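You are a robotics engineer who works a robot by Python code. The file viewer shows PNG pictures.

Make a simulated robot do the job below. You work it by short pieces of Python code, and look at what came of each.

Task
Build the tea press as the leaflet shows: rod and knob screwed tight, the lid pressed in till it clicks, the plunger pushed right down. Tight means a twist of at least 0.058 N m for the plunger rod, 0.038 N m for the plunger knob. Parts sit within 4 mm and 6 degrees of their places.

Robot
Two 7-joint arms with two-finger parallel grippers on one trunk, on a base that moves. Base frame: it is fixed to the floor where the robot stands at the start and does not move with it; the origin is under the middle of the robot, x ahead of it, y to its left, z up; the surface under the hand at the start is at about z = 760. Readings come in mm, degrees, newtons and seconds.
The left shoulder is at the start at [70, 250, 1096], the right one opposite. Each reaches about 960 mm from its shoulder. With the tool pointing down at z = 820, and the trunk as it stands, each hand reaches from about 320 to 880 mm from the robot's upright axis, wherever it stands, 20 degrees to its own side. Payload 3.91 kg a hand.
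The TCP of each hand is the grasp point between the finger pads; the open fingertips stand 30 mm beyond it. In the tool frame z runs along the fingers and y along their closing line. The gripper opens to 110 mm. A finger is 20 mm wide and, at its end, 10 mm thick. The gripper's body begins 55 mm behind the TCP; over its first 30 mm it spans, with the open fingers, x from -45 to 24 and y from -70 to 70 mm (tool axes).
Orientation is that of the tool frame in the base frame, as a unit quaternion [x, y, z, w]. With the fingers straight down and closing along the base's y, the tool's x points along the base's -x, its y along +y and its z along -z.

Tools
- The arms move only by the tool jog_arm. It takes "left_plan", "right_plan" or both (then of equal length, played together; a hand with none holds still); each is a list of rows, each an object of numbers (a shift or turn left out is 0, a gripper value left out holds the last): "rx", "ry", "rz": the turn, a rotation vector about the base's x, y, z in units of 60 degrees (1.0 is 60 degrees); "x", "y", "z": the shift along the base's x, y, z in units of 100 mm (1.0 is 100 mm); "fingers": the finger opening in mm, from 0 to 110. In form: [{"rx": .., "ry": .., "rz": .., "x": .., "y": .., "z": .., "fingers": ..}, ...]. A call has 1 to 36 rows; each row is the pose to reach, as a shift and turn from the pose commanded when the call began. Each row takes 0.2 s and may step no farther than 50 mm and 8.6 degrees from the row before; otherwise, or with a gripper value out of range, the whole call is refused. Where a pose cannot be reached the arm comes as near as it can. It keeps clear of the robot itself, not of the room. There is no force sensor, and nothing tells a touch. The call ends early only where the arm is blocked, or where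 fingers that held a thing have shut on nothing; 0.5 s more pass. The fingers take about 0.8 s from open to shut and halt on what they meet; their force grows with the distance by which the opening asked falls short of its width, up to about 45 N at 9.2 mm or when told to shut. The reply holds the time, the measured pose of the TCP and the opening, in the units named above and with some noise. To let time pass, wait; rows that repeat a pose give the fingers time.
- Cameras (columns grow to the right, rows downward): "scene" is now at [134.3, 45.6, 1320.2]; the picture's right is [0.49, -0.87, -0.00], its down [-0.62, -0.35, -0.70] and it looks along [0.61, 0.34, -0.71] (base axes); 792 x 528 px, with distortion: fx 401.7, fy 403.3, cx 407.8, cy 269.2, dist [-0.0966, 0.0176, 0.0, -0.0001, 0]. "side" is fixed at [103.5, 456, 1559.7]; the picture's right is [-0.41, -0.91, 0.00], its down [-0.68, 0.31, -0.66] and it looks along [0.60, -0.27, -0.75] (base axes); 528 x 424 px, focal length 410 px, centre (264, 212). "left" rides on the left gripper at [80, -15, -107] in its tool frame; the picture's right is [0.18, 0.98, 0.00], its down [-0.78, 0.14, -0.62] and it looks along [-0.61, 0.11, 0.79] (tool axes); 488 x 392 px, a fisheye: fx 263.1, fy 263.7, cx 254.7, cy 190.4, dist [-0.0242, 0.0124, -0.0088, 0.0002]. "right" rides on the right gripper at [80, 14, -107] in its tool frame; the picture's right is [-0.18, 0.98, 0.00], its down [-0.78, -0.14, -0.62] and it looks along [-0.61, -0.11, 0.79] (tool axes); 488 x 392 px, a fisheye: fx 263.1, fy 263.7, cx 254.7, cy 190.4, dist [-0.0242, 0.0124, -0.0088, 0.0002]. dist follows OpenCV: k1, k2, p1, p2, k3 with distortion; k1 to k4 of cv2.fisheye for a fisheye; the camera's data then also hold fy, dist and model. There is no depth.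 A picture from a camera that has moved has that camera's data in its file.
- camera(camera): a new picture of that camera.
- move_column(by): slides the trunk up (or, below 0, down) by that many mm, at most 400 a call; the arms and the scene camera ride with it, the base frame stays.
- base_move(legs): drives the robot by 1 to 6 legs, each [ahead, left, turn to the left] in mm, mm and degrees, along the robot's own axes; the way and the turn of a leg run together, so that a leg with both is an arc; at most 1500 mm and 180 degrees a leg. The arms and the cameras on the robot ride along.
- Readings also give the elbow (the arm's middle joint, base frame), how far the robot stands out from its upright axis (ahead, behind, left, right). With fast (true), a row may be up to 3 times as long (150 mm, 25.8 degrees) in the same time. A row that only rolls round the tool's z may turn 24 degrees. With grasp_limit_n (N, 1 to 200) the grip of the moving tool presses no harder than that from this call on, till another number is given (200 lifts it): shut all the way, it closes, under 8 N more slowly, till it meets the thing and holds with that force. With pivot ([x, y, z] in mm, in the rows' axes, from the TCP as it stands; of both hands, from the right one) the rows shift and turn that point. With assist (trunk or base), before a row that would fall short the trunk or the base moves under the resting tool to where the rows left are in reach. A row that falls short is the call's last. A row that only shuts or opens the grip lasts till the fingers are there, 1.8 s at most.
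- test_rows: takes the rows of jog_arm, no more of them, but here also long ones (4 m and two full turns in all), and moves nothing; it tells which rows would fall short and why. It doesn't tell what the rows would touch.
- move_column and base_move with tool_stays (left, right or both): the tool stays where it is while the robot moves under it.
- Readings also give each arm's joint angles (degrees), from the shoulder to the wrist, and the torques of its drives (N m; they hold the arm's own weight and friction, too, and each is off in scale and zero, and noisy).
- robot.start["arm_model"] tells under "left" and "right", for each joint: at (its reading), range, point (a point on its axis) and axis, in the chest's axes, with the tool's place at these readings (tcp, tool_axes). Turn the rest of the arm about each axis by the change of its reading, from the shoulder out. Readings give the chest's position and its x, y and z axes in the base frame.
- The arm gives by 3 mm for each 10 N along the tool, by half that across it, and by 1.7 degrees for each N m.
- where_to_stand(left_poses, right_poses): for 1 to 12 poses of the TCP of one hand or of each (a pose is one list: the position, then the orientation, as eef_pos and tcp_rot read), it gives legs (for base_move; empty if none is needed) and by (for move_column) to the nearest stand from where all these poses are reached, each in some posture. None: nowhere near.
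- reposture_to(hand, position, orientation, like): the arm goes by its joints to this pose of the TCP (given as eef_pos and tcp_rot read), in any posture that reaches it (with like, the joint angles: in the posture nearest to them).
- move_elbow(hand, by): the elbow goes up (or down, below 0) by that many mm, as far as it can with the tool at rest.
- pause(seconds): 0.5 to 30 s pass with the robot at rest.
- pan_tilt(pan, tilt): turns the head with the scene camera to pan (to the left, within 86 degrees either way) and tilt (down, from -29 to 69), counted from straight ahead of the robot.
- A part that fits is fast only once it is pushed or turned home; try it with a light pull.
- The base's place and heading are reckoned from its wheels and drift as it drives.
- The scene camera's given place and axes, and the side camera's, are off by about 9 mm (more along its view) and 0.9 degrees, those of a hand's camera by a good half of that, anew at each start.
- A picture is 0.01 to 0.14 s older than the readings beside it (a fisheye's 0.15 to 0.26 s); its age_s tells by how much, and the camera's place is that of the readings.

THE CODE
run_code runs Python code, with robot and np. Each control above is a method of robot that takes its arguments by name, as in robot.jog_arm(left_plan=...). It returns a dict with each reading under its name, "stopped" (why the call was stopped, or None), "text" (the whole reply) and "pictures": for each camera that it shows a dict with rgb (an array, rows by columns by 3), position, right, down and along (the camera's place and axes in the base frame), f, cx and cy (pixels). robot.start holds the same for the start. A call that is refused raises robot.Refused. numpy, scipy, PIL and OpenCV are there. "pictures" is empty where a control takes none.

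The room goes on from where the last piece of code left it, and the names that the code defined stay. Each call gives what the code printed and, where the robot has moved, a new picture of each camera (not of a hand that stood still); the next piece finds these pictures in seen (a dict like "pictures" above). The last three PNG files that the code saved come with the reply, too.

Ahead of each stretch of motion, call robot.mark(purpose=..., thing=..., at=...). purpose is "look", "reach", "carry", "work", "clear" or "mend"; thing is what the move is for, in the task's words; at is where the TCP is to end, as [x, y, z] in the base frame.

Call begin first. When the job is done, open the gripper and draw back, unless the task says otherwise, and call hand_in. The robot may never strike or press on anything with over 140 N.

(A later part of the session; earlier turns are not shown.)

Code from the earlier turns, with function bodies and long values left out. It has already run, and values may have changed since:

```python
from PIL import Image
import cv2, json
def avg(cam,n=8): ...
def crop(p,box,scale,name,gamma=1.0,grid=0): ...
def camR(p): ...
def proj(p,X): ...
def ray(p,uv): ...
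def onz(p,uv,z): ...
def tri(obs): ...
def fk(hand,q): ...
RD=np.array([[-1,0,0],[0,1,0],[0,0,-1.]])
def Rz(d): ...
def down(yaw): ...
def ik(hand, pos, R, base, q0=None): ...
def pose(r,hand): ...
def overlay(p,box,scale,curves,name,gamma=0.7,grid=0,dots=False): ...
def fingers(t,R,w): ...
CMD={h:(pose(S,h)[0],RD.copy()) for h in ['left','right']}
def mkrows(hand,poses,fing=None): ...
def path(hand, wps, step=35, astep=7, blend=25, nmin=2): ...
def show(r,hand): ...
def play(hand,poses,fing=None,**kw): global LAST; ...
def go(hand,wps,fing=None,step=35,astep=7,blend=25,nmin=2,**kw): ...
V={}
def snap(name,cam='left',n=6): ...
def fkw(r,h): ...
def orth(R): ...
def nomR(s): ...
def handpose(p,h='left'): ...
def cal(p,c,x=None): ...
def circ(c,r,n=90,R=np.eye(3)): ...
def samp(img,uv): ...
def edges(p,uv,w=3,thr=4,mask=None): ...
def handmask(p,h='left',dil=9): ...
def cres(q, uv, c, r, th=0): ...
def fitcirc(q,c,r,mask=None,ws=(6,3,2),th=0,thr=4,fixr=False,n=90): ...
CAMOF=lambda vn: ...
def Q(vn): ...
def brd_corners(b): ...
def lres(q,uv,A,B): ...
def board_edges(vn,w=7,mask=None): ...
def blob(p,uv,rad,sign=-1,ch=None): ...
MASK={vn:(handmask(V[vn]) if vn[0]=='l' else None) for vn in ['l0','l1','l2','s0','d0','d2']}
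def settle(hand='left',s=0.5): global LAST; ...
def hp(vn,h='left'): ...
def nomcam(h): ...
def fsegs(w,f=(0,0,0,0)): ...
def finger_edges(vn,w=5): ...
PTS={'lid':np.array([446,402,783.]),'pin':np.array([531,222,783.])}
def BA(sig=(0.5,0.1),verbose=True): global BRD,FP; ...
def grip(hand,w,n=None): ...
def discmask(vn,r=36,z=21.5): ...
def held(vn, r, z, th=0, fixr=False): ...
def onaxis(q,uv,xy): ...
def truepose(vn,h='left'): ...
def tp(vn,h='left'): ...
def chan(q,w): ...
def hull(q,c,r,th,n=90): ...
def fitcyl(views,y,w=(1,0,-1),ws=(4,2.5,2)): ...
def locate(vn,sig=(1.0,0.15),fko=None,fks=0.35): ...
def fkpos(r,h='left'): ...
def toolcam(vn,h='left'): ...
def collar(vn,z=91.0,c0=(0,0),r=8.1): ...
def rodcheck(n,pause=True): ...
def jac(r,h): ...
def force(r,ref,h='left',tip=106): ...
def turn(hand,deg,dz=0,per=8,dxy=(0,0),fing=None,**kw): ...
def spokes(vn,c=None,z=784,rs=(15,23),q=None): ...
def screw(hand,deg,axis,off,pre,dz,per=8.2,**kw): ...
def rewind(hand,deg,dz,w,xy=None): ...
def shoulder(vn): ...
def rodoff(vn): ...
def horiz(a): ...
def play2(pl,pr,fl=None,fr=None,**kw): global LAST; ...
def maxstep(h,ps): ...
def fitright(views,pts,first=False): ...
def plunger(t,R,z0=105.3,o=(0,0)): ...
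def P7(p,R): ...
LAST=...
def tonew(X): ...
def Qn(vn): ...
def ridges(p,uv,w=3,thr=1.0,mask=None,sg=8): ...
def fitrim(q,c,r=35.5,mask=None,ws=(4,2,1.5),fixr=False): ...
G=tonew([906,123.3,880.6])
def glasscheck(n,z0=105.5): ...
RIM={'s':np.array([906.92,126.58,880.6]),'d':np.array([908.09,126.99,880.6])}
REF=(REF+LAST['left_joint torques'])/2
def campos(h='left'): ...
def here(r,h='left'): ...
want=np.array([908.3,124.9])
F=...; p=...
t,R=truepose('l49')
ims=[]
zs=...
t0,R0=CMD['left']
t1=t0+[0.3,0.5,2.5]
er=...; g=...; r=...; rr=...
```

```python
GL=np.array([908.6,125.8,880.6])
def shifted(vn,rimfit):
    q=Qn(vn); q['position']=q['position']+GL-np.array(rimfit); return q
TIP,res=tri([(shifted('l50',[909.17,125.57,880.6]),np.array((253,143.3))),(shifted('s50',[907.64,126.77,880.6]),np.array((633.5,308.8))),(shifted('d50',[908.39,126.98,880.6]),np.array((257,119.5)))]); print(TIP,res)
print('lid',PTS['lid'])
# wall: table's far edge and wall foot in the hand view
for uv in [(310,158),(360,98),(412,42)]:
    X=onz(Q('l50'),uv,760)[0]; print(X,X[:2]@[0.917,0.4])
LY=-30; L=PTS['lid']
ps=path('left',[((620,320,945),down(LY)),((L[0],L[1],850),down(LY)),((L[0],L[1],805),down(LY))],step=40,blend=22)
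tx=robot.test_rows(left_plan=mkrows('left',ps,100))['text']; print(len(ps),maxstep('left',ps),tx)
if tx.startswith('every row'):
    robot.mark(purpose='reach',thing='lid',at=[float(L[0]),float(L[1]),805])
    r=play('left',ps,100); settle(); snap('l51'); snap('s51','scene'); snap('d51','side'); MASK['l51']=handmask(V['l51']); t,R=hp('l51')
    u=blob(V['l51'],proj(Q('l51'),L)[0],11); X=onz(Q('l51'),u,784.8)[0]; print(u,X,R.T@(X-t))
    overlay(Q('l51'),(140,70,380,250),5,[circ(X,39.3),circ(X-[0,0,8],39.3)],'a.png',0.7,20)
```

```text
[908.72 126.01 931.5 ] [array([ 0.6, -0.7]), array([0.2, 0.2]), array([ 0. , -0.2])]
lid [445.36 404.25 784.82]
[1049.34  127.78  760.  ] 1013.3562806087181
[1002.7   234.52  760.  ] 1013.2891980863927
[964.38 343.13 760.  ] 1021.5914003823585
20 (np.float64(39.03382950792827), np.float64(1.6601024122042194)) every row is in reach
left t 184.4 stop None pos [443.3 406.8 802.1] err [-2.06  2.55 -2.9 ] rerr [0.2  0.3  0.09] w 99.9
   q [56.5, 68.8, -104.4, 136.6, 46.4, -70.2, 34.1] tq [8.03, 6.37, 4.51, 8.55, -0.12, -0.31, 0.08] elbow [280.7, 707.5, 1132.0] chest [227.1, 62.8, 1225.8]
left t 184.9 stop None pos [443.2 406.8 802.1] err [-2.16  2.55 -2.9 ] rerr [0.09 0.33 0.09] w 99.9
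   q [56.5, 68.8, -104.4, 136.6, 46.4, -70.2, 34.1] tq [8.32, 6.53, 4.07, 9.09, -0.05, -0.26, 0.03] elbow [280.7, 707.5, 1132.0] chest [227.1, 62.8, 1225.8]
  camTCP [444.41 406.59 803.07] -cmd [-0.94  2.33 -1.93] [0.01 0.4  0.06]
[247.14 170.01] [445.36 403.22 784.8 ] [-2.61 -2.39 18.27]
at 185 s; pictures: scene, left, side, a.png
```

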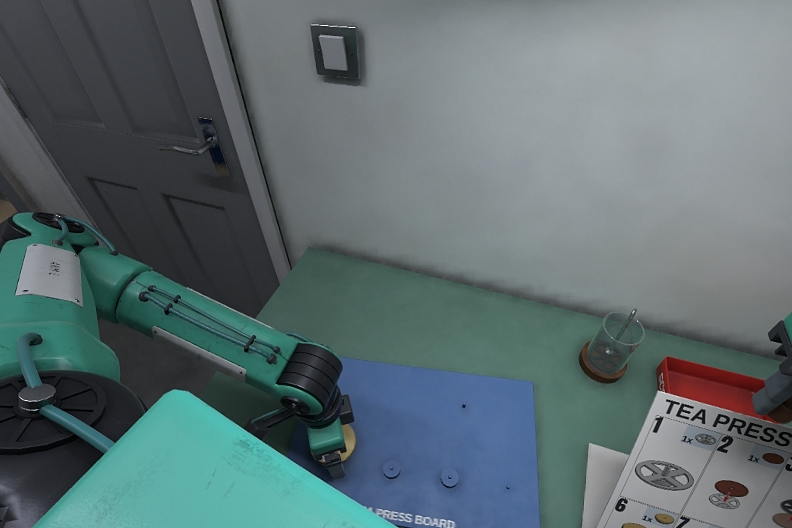

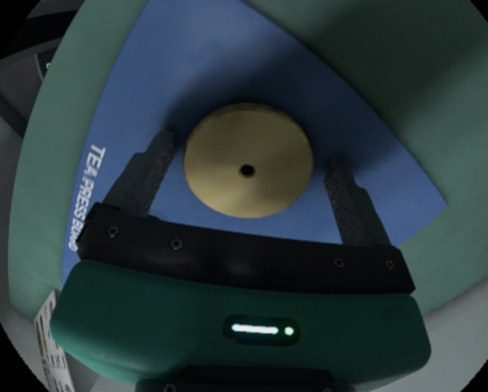

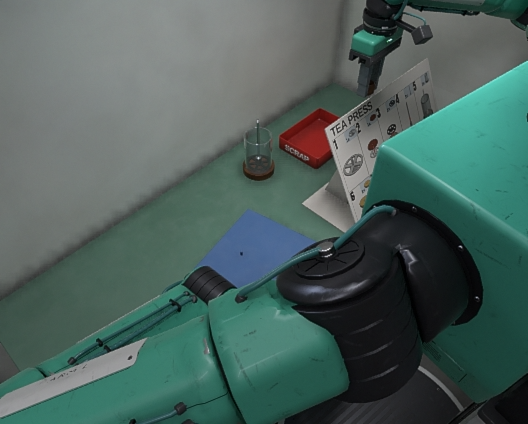

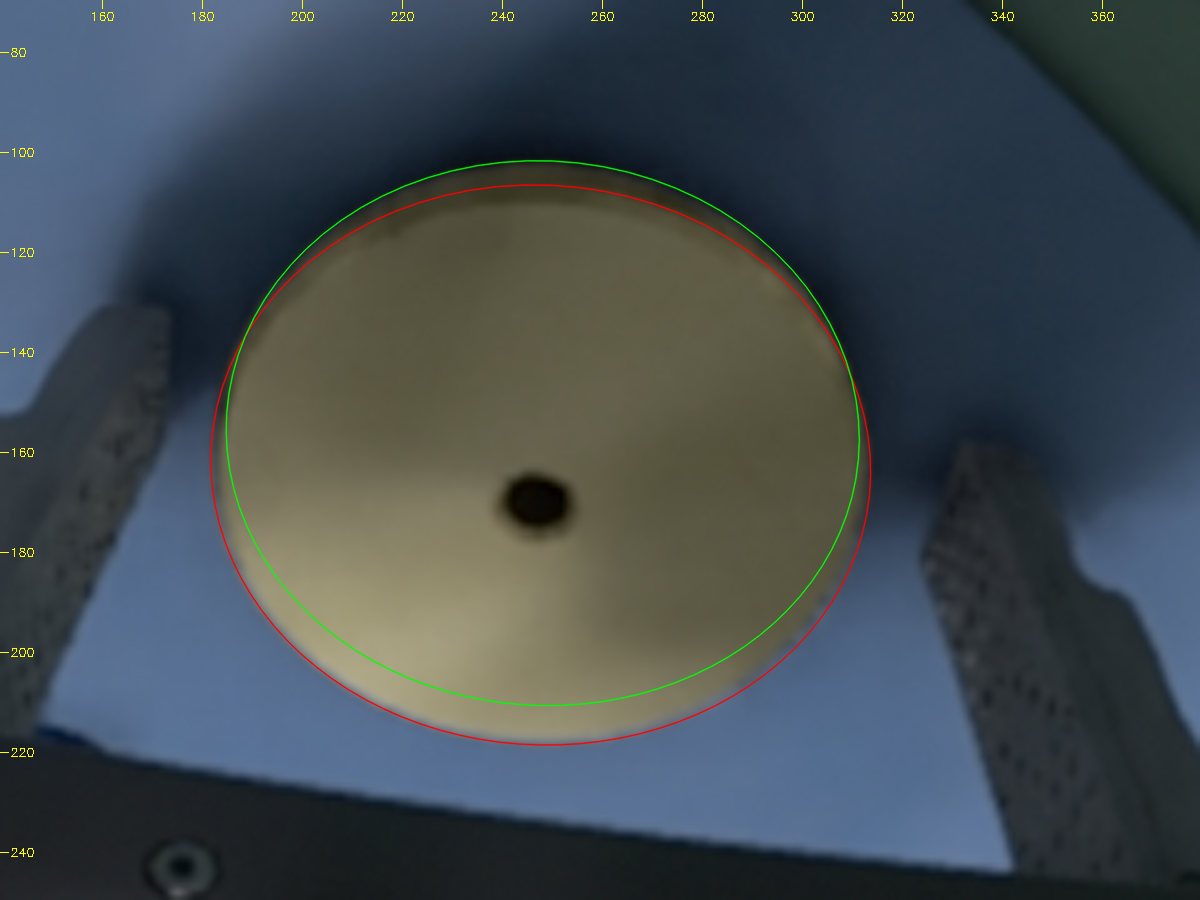

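```python
t0,R0=CMD['left']; t1=t0+[0.7,-2.6,1.5]
r=play('left',[(t1,R0)]*2,[90,0],grasp_limit_n=35)
snap('l52'); MASK['l52']=handmask(V['l52']); t,R=locate('l52',fks=3)
LZ=t[2]-784.8; u=blob(V['l52'],(252,166),11); LO=RD@onz(toolcam('l52'),u,-LZ)[0]; print(u,LO)
if 74<r['left_gripper_width']<81:
    tg=np.array([910.3,123.4,931.5+9+LZ+19.1])
    ps=path('left',[(t1+[0,0,45],R0),((640,300,965),down(-35)),(tg+[0,0,28],down(-45)),(tg,down(-45))],step=34,blend=20)
    tx=robot.test_rows(left_plan=mkrows('left',ps))['text']; print(len(ps),maxstep('left',ps),tx)
    if tx.startswith('every row'):
        robot.mark(purpose='carry',thing='lid',at=[908.6,125.8,912])
        r=play('left',ps); REF=np.array(r['left_joint torques']); settle(); REF=(REF+LAST['left_joint torques'])/2
def lidcheck(n,pic=True):
    l,s,dd='l%d'%n,'s%d'%n,'d%d'%n
    snap(l); snap(s,'scene'); snap(dd,'side'); t,R=hp(l)
    u=blob(V[l],(252,166),11); lo=RD@onz(toolcam(l),u,-LZ)[0]; D=t+R@lo
    m=handmask(V[l]); cv2.fillConvexPoly(m,cv2.convexHull(np.round(proj(toolcam(l),circ(RD@lo-[0,0,6],42))).astype(np.int32)),1)
    print('hole',u,lo,'lid top',D)
    try:
        g,rr,e,er=fitrim(Q(l),GL,35.9,m,ws=(4,2,1.5),fixr=True); print('rim',g,len(e),er,'need',(g-D)[:2])
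    except Exception as ex: print('no rim')
    for v,ref in [(s,[907.64,126.77]),(dd,[908.39,126.98])]:
        c,rr,e,er=fitcirc(chan(Qn(v),(1,0,-1)),D-[0,0,1],39.2,None,ws=(3,2,1.5),th=6,fixr=True); print(v,c,er,'need',ref-c[:2])
    if pic: Image.fromarray(np.hstack([crop(V[l],(164,40,344,220),4,None,0.8,20),crop(V[s],(585,275,675,365),8,None,0.7,10)])).save('a.png')
    return D
lidcheck(53)
```

```text
left t 186.2 stop None pos [444.1 403.4 805.2] err [-1.96  1.75 -1.3 ] rerr [0.17 0.19 0.2 ] w 76.3
   q [56.5, 68.4, -104.2, 136.9, 46.3, -70.9, 34.7] tq [8.09, 5.49, 3.95, 7.89, 0.16, -0.19, 0.07] elbow [284.8, 709.9, 1130.6] chest [227.0, 62.7, 1225.9]
  located [45, 0, 0, 28] [ 0.32  0.23 -0.    0.    0.08  0.01] 2.0
l52 true [444.45 404.4  804.57] -cmd [-1.61  2.75 -1.93] [0.21 0.2  0.05] -read [ 0.35  1.   -0.63] -cam [0.34 0.43 0.13] -fk [ 2.93  2.13 -1.41]
[251.99 166.02] [-0.29  0.07 19.77]
25 (np.float64(32.86699383787954), np.float64(1.006056026339301)) every row is in reach
left t 192.4 stop None pos [908.5 125.6 977.8] err [-1.8   2.2  -1.57] rerr [ 0.04  0.11 -0.03] w 76.3
   q [83.3, -2.9, -87.3, 55.5, 82.7, -88.7, -0.1] tq [27.63, -1.49, 7.35, 4.08, -0.09, -0.3, 0.12] elbow [626.8, 372.1, 1181.0] chest [230.0, 62.9, 1226.7]
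left t 192.9 stop None pos [908.5 125.8 976.3] err [-1.8   2.4  -3.07] rerr [ 0.19  0.17 -0.03] w 76.3
   q [83.3, -2.9, -87.3, 55.6, 82.7, -88.7, 0.0] tq [27.84, -1.41, 7.36, 3.67, -0.07, -0.28, 0.12] elbow [627.1, 371.9, 1178.9] chest [230.0, 62.8, 1226.7]
  camTCP [908.65 125.89 976.72] -cmd [-1.65  2.49 -2.64] [ 0.13  0.24 -0.11]
hole [251.61 166.51] [-0.68 -0.09 19.77] lid top [908.99 125.39 956.95]
rim [909.26 125.48 880.6 ] 35 0.1102590933326846 need [0.28 0.09]
s53 [911.5  126.4  955.95] 0.28384396862684624 need [-3.86  0.37]
d53 [908.27 127.72 955.95] 0.4794630459805962 need [ 0.12 -0.74]
at 193 s; pictures: scene, left, side, a.png
```

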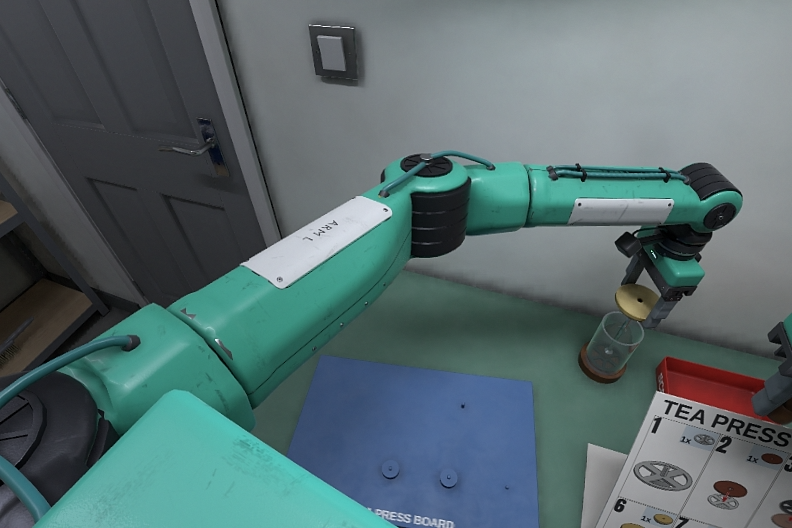

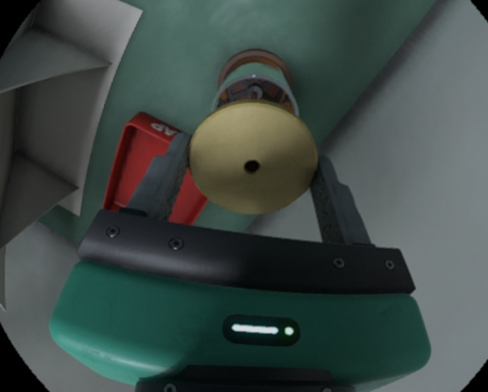

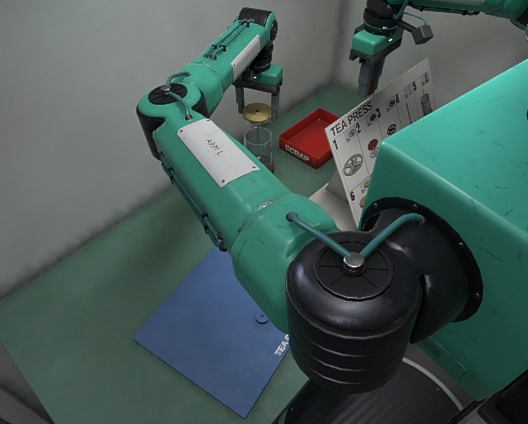

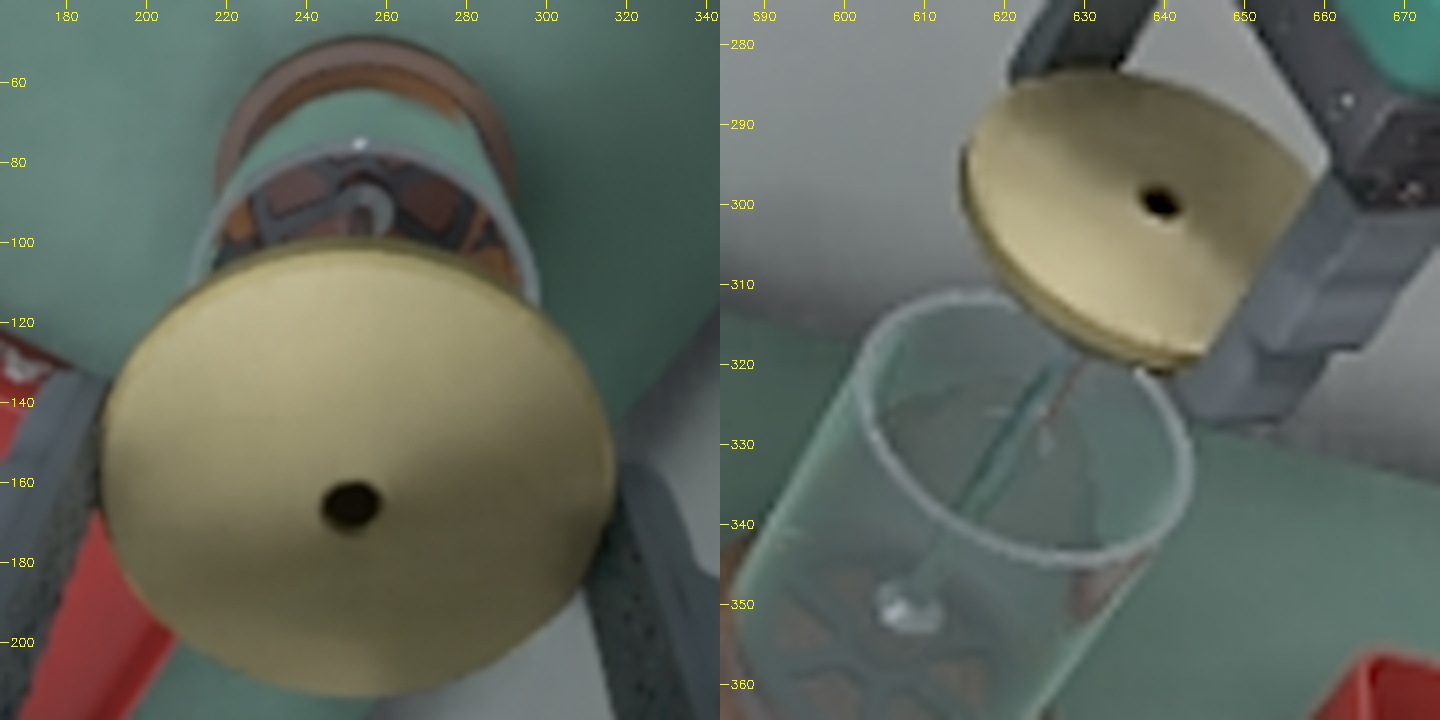

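```python
u=blob(V['s53'],(639.4,299.8),4.5); print(onz(Q('s53'),u,956.95), fitrim(Q('s53'),[907.6,126.8,880.6],36)[:2])
for v in ['l52','l53']:
    print(fitcirc(chan(toolcam(v),(1,0,-1)),[0,0,-LZ-2],39,handmask(V[v],dil=5),ws=(4,2,2),th=5)[:2])
Image.fromarray(np.hstack([crop(V[v],(170,85,335,225),5,None,0.7,20) for v in ['l52','l53']])).save('a.png')
```

```text
[[908.53 126.66 956.95]] (array([907.51, 126.86, 880.6 ]), np.float64(36.012938757454165))
(array([  1.32,   0.2 , -21.77]), np.float64(39.513920369468806))
(array([  1.86,   0.14, -21.77]), np.float64(38.80949894856835))
at 193 s; pictures: a.png
```

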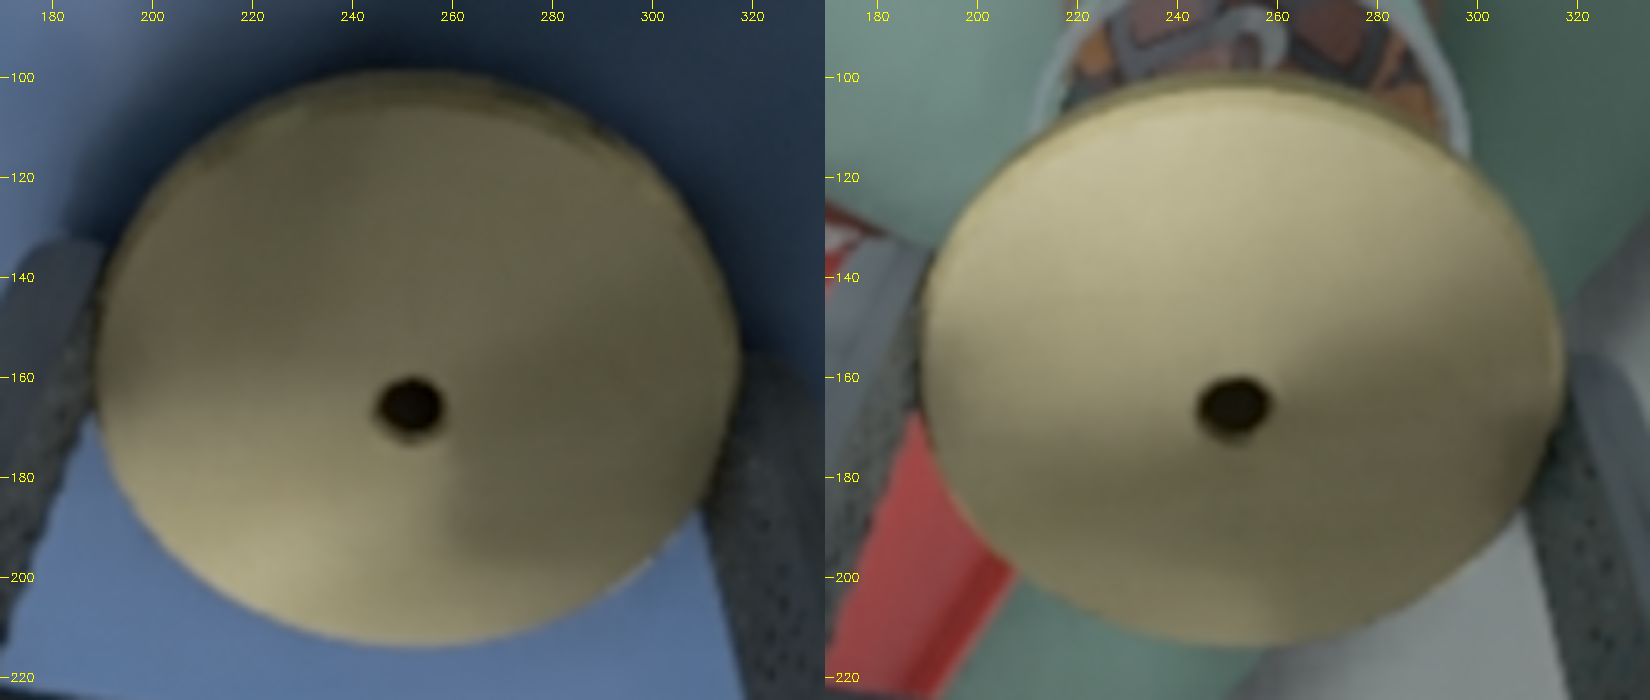

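```python
want=np.array([908.4,125.9])
t0,R0=CMD['left']
r=play('left',[(t0+[0,0,dz],R0) for dz in (-2.5,-5.5,-8.5,-11.5,-14)]); F=force(r,REF,tip=35); p=here(r); print(F,p)
if F[2]<3.5:
    t0,R0=CMD['left']; c=np.clip(0.5*(want-p[:2]),-1.2,1.2)
    r=go('left',[(t0+[c[0],c[1],925-p[2]],R0)],None,step=9); F=force(r,REF,tip=35); p=here(r); print(F,p)
settle(); print(force(LAST,REF,tip=35)); lidcheck(54)
```

```text
left t 194.2 stop None pos [909.2 124.4 963.6] err [-1.1   1.   -1.77] rerr [ 0.09  0.21 -0.03] w 76.3
   q [82.3, -3.2, -87.6, 54.9, 82.1, -88.0, -0.3] tq [27.39, -2.23, 7.47, 3.44, -0.14, -0.2, 0.12] elbow [628.8, 374.1, 1173.8] chest [230.0, 62.8, 1226.8]
[-0.43  0.29  0.39] [909.   124.11 964.68]
left t 195.7 stop None pos [909.  124.3 924.8] err [-1.    0.01 -0.89] rerr [ 0.09  0.21 -0.03] w 76.3
   q [79.2, -3.7, -88.5, 53.3, 80.0, -85.4, -1.1] tq [27.63, -1.37, 7.02, 4.54, -0.13, -0.09, 0.12] elbow [626.1, 367.3, 1152.0] chest [230.1, 62.9, 1226.7]
[-0.71  0.48  0.85] [908.89 125.26 925.71]
left t 196.2 stop None pos [909.  124.2 925.2] err [-1.   -0.09 -0.49] rerr [ 0.19  0.17 -0.03] w 76.3
   q [79.2, -3.7, -88.5, 53.4, 80.0, -85.4, -1.1] tq [28.37, -2.36, 6.72, 4.35, -0.05, -0.16, 0.07] elbow [626.1, 367.3, 1152.0] chest [230.0, 62.8, 1226.7]
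[-0.23  0.63  0.3 ]
  camTCP [908.71 126.14 927.03] -cmd [-1.29  1.85  1.34] [0.07 0.27 0.04]
hole [256.49 166.95] [-0.44  2.79 19.77] lid top [910.9  127.83 907.26]
rim [908.41 123.49 880.6 ] 8 0.11906479010151402 need [-2.5  -4.34]
s54 [910.62 126.13 906.26] 0.27370907405466444 need [-2.98  0.64]
d54 [907.84 128.5  906.26] 0.4006854045314605 need [ 0.55 -1.52]
at 196 s; pictures: scene, left, side, a.png
```

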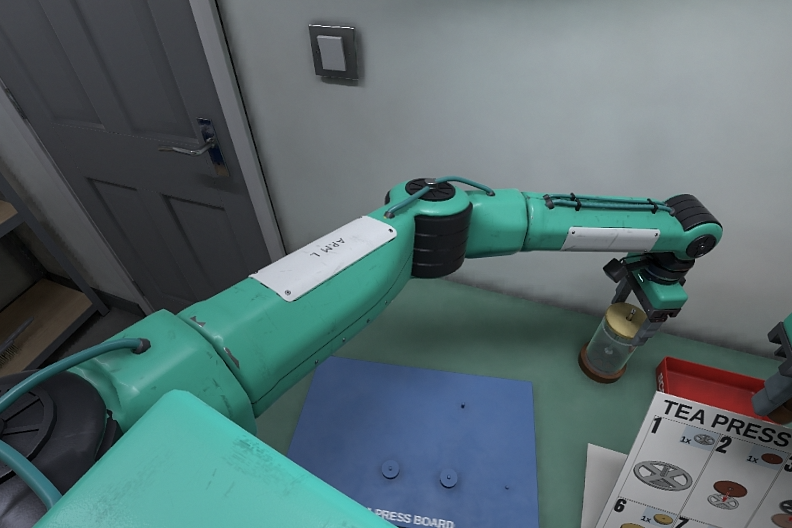

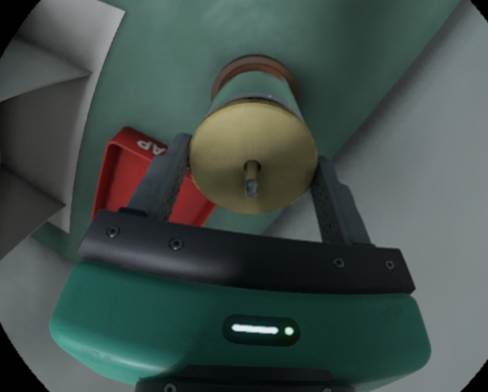

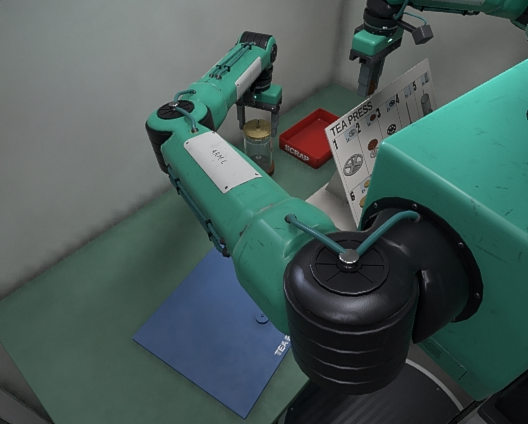

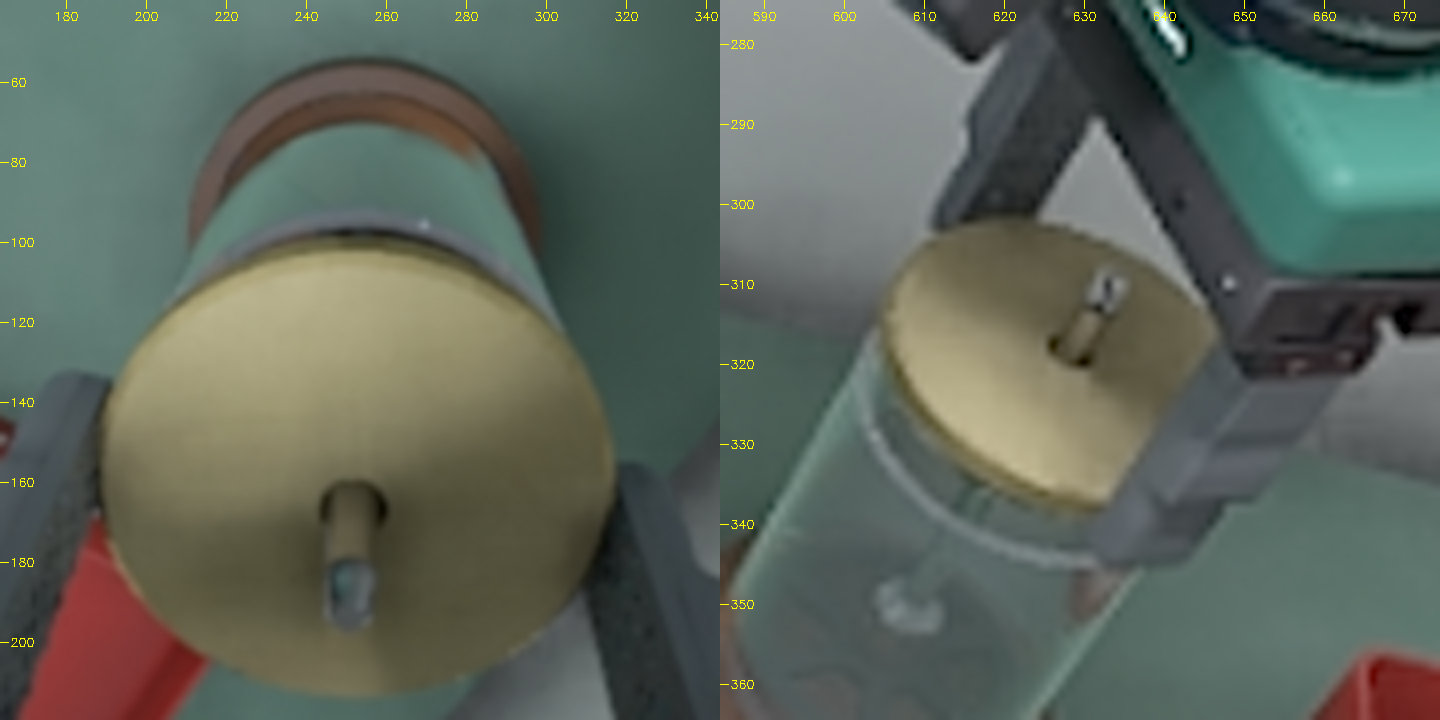

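```python
robot.mark(purpose='work',thing='lid, pressed in',at=[908.6,125.8,908])
REF=(np.array(LAST['left_joint torques'])+r['left_joint torques'])/2
LOG=[]
def push(dzs,dxy=(0,0),**kw):
    t0,R0=CMD['left']; r=play('left',[(t0+[dxy[0],dxy[1],dz],R0) for dz in dzs],**kw); F=force(r,REF,tip=30); p=here(r); print('   ==> cmd z',CMD['left'][0][2].round(1),'pos',p,'fk',fkpos(r),'F',F); LOG.append((CMD['left'][0][2],p[2],F[2])); return F,p
F,p=push((-2.5,-5.5,-8.5,-11),(0,-0.3))
if F[2]<4:
    F,p=push((-3,-6.5))
    if F[2]<12: F,p=push((-2,-4))
snap('l55'); snap('s55','scene'); snap('d55','side')
Image.fromarray(np.hstack([crop(V['l55'],(164,40,344,220),4,None,0.8,20),crop(V['s55'],(575,295,665,385),8,None,0.7,10)])).save('a.png')
```

```text
left t 197.4 stop None pos [908.3 126.1 914. ] err [-1.7   2.11 -0.69] rerr [ 0.09  0.21 -0.03] w 76.3
   q [78.2, -4.0, -88.7, 52.5, 79.3, -84.6, -1.5] tq [26.21, -2.92, 6.48, 5.11, 0.02, -0.06, 0.06] elbow [622.2, 364.5, 1142.8] chest [229.7, 63.0, 1226.8]
   ==> cmd z 914.7 pos [907.91 125.75 914.78] fk [905.81 125.37 917.2 ] F [0.33 0.91 2.14]
left t 198.1 stop None pos [908.1 124.9 911.3] err [-1.9   0.91  3.11] rerr [-0.02  0.26  0.08] w 76.3
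   q [77.9, -4.0, -88.8, 52.4, 79.1, -84.4, -1.6] tq [23.28, -2.9, 4.76, 4.33, 0.19, -0.33, 0.15] elbow [625.3, 366.0, 1143.4] chest [229.6, 62.7, 1226.9]
   ==> cmd z 908.2 pos [908.21 124.94 911.14] fk [905.33 125.5  913.6 ] F [1.66 0.54 6.77]
left t 198.7 stop None pos [908.2 125.  911.1] err [-1.8   1.01  6.91] rerr [-0.12  0.3   0.08] w 76.3
   q [77.8, -4.1, -88.7, 52.1, 79.1, -84.2, -1.9] tq [19.22, -2.48, 3.56, 3.59, -0.31, -0.03, 0.06] elbow [623.3, 361.9, 1143.3] chest [227.8, 59.1, 1227.2]
   ==> cmd z 904.2 pos [908.61 125.53 911.03] fk [904.78 121.52 913.75] F [-0.68  0.3  13.3 ]
at 199 s; pictures: scene, left, side, a.png
```

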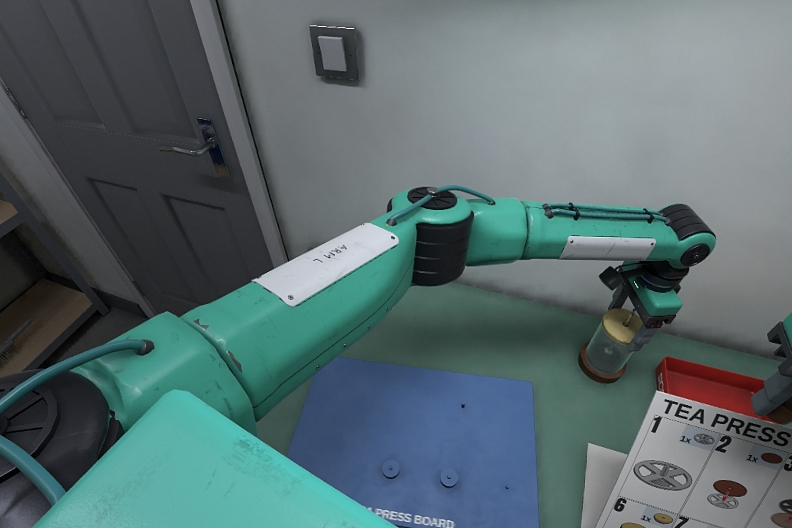

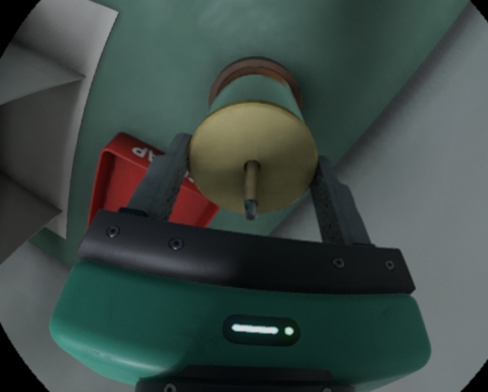

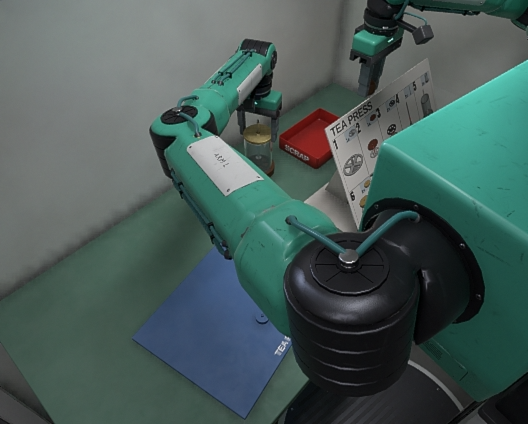

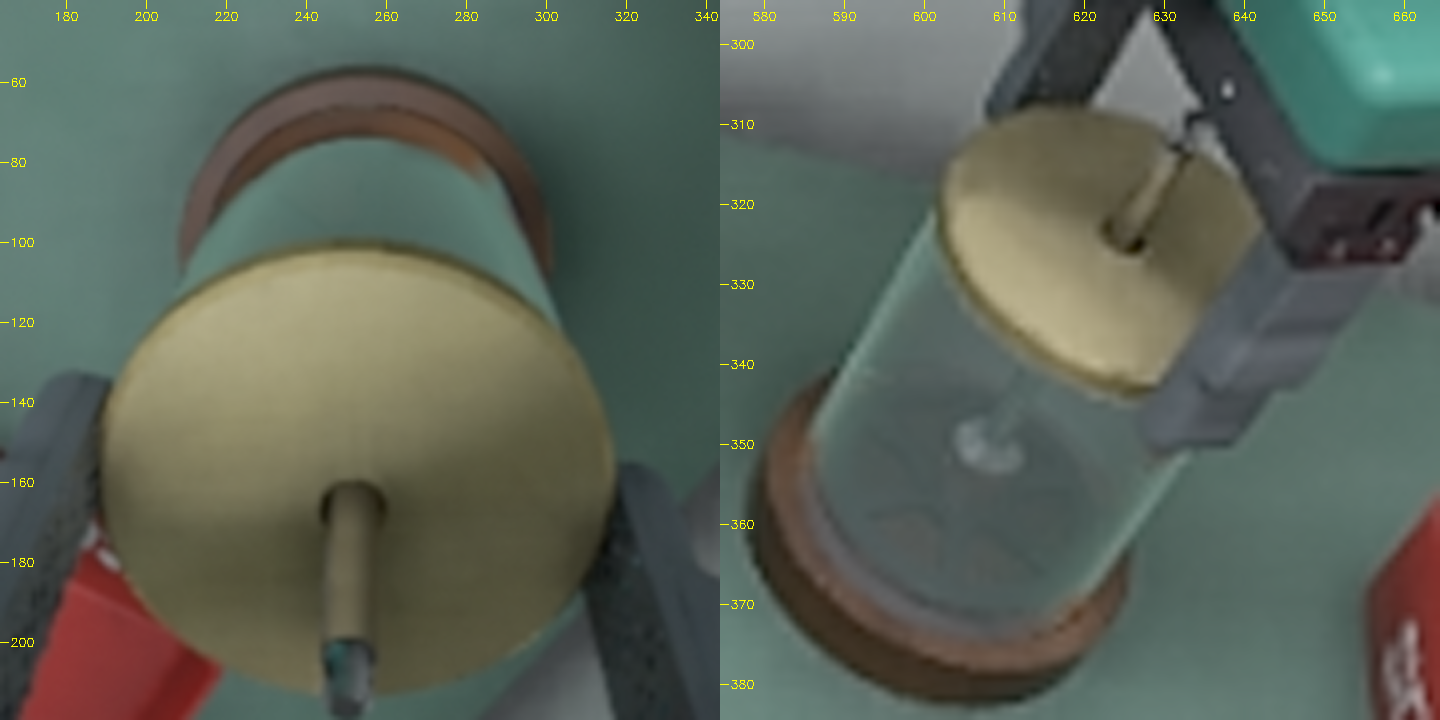

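```python
F,p=push((-2.5,-5),grasp_limit_n=45)
for i in range(2):
    if p[2]<909.3 or F[2]>36: break
    F,p=push((-2.5,-5))
settle(); snap('l56'); snap('s56','scene'); snap('d56','side'); snap('r56','right')
Image.fromarray(np.hstack([crop(V['l56'],(164,50,344,230),4,None,0.8,20),crop(V['s56'],(575,295,665,385),8,None,0.7,10)])).save('a.png')
```

```text
left t 199.4 stop None pos [909.  125.7 908.6] err [-1.    1.71  9.41] rerr [-0.11  0.04 -0.18] w 76.2
   q [77.6, -4.3, -88.6, 51.6, 78.9, -84.0, -2.3] tq [14.57, -2.53, 1.1, 3.27, -0.12, 0.21, 0.03] elbow [620.2, 361.8, 1143.4] chest [226.1, 60.7, 1226.9]
   ==> cmd z 899.2 pos [908.93 125.71 909.65] fk [904.69 122.99 912.27] F [-1.03  1.53 21.69]
left t 200.3 stop None pos [909.7 125.  904.5] err [-0.3   1.01 10.31] rerr [ 0.    0.   -0.54] w 76.1
   q [77.3, -4.5, -88.8, 51.3, 78.6, -83.7, -2.7] tq [14.1, -2.41, 0.9, 3.67, 0.16, 0.24, 0.33] elbow [623.9, 359.9, 1139.2] chest [226.5, 60.9, 1226.7]
   ==> cmd z 894.2 pos [909.22 124.83 905.25] fk [905.01 122.53 907.57] F [-0.39  2.22 22.41]
left t 200.8 stop None pos [908.1 125.  904. ] err [-1.9   1.01  9.81] rerr [-0.15 -0.06 -0.28] w 75.9
   q [77.2, -4.4, -88.8, 51.3, 78.6, -83.6, -2.5] tq [14.15, -2.53, 1.33, 3.86, 0.3, 0.05, 0.21] elbow [623.9, 359.9, 1139.2] chest [226.7, 61.7, 1226.6]
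at 201 s; pictures: scene, left, side, a.png
```

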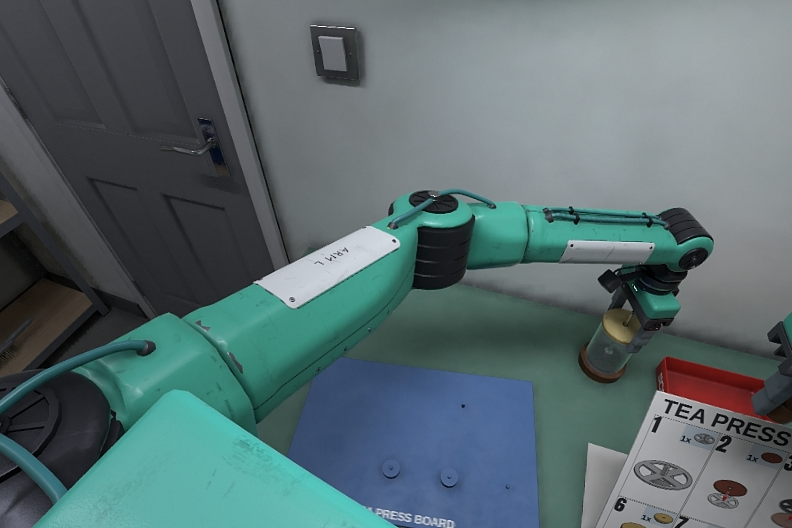

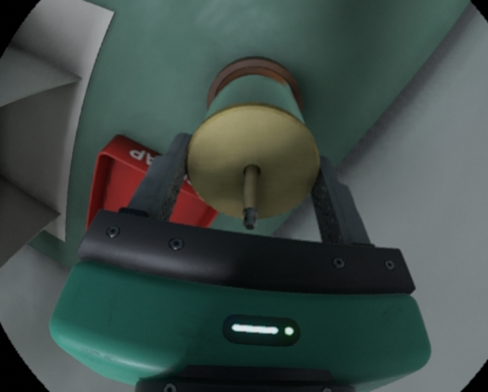

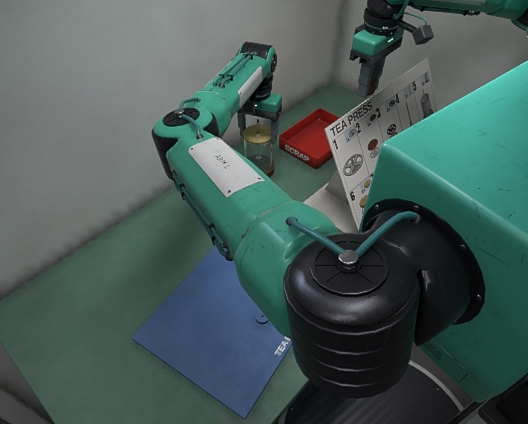

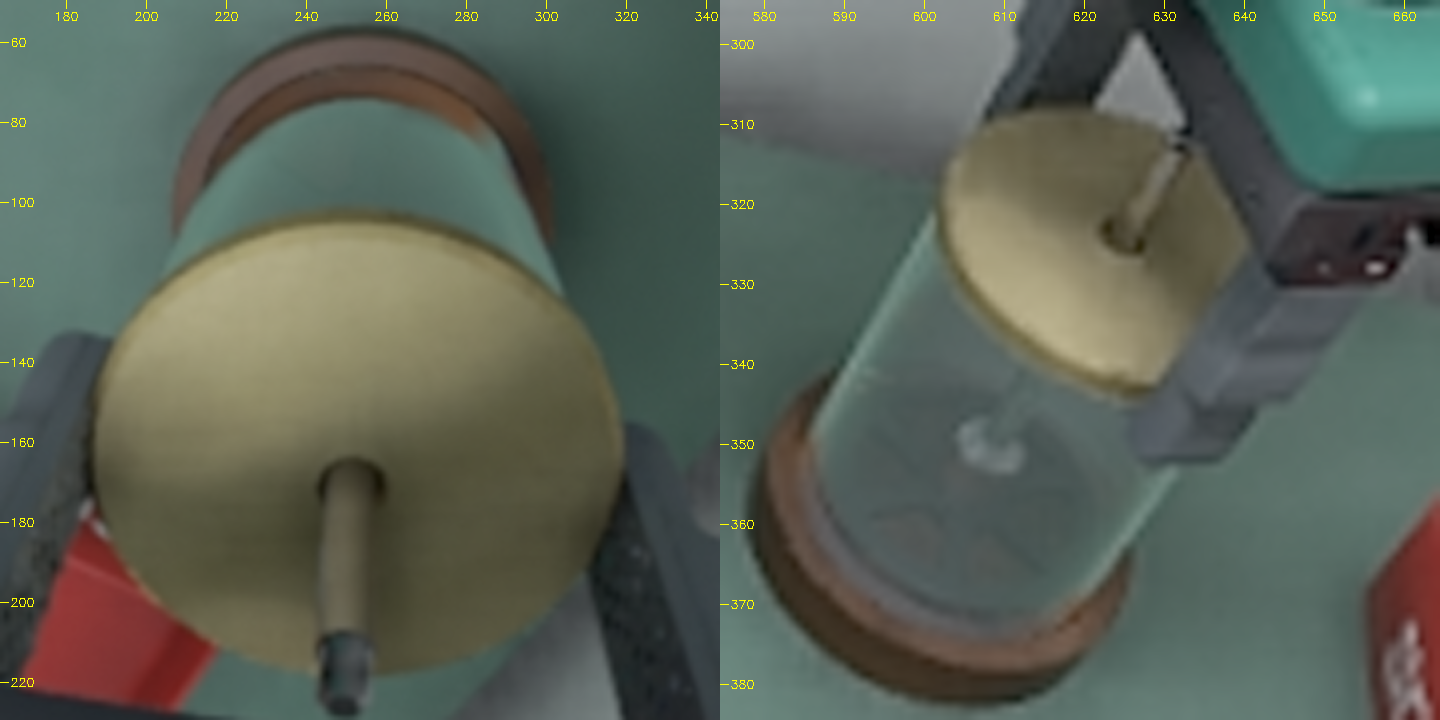

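```python
F,p=push((4,8,11,14,17))
settle(); print(force(LAST,REF,tip=30)); snap('l57'); snap('s57','scene'); snap('d57','side'); snap('r57','right')
Image.fromarray(np.hstack([crop(V[v],(570,290,665,390),8,None,0.7,10) for v in ['s56','s57']])).save('a.png')
Image.fromarray(np.hstack([crop(V[v],(164,50,344,230),4,None,0.8,20) for v in ['l56','l57']])).save('b.png')
Image.fromarray(np.hstack([crop(V[v],(232,112,284,184),12,None,0.8,10) for v in ['d56','d57']])).save('c.png')
```

```text
left t 202.0 stop None pos [908.1 125.3 907.5] err [-1.9   1.31 -3.69] rerr [ 0.07  0.47 -0.03] w 75.9
   q [78.6, -3.8, -90.2, 52.8, 80.5, -83.6, -1.4] tq [30.83, -2.43, 8.25, 4.49, -0.06, -0.31, 0.11] elbow [626.0, 364.0, 1147.4] chest [229.7, 60.3, 1224.8]
   ==> cmd z 911.2 pos [908.41 125.51 907.78] fk [904.51 123.26 911.39] F [ 0.71 -0.38 -5.08]
left t 202.5 stop None pos [908.3 125.2 907.5] err [-1.7   1.21 -3.69] rerr [ 0.07  0.47 -0.03] w 75.9
   q [78.6, -3.8, -90.2, 52.7, 80.5, -83.6, -1.4] tq [30.66, -2.7, 8.01, 4.48, -0.03, -0.21, 0.06] elbow [622.9, 365.5, 1147.6] chest [229.9, 60.4, 1224.9]
[ 0.46  0.02 -4.4 ]
at 203 s; pictures: scene, left, side, a.png, b.png, c.png
```

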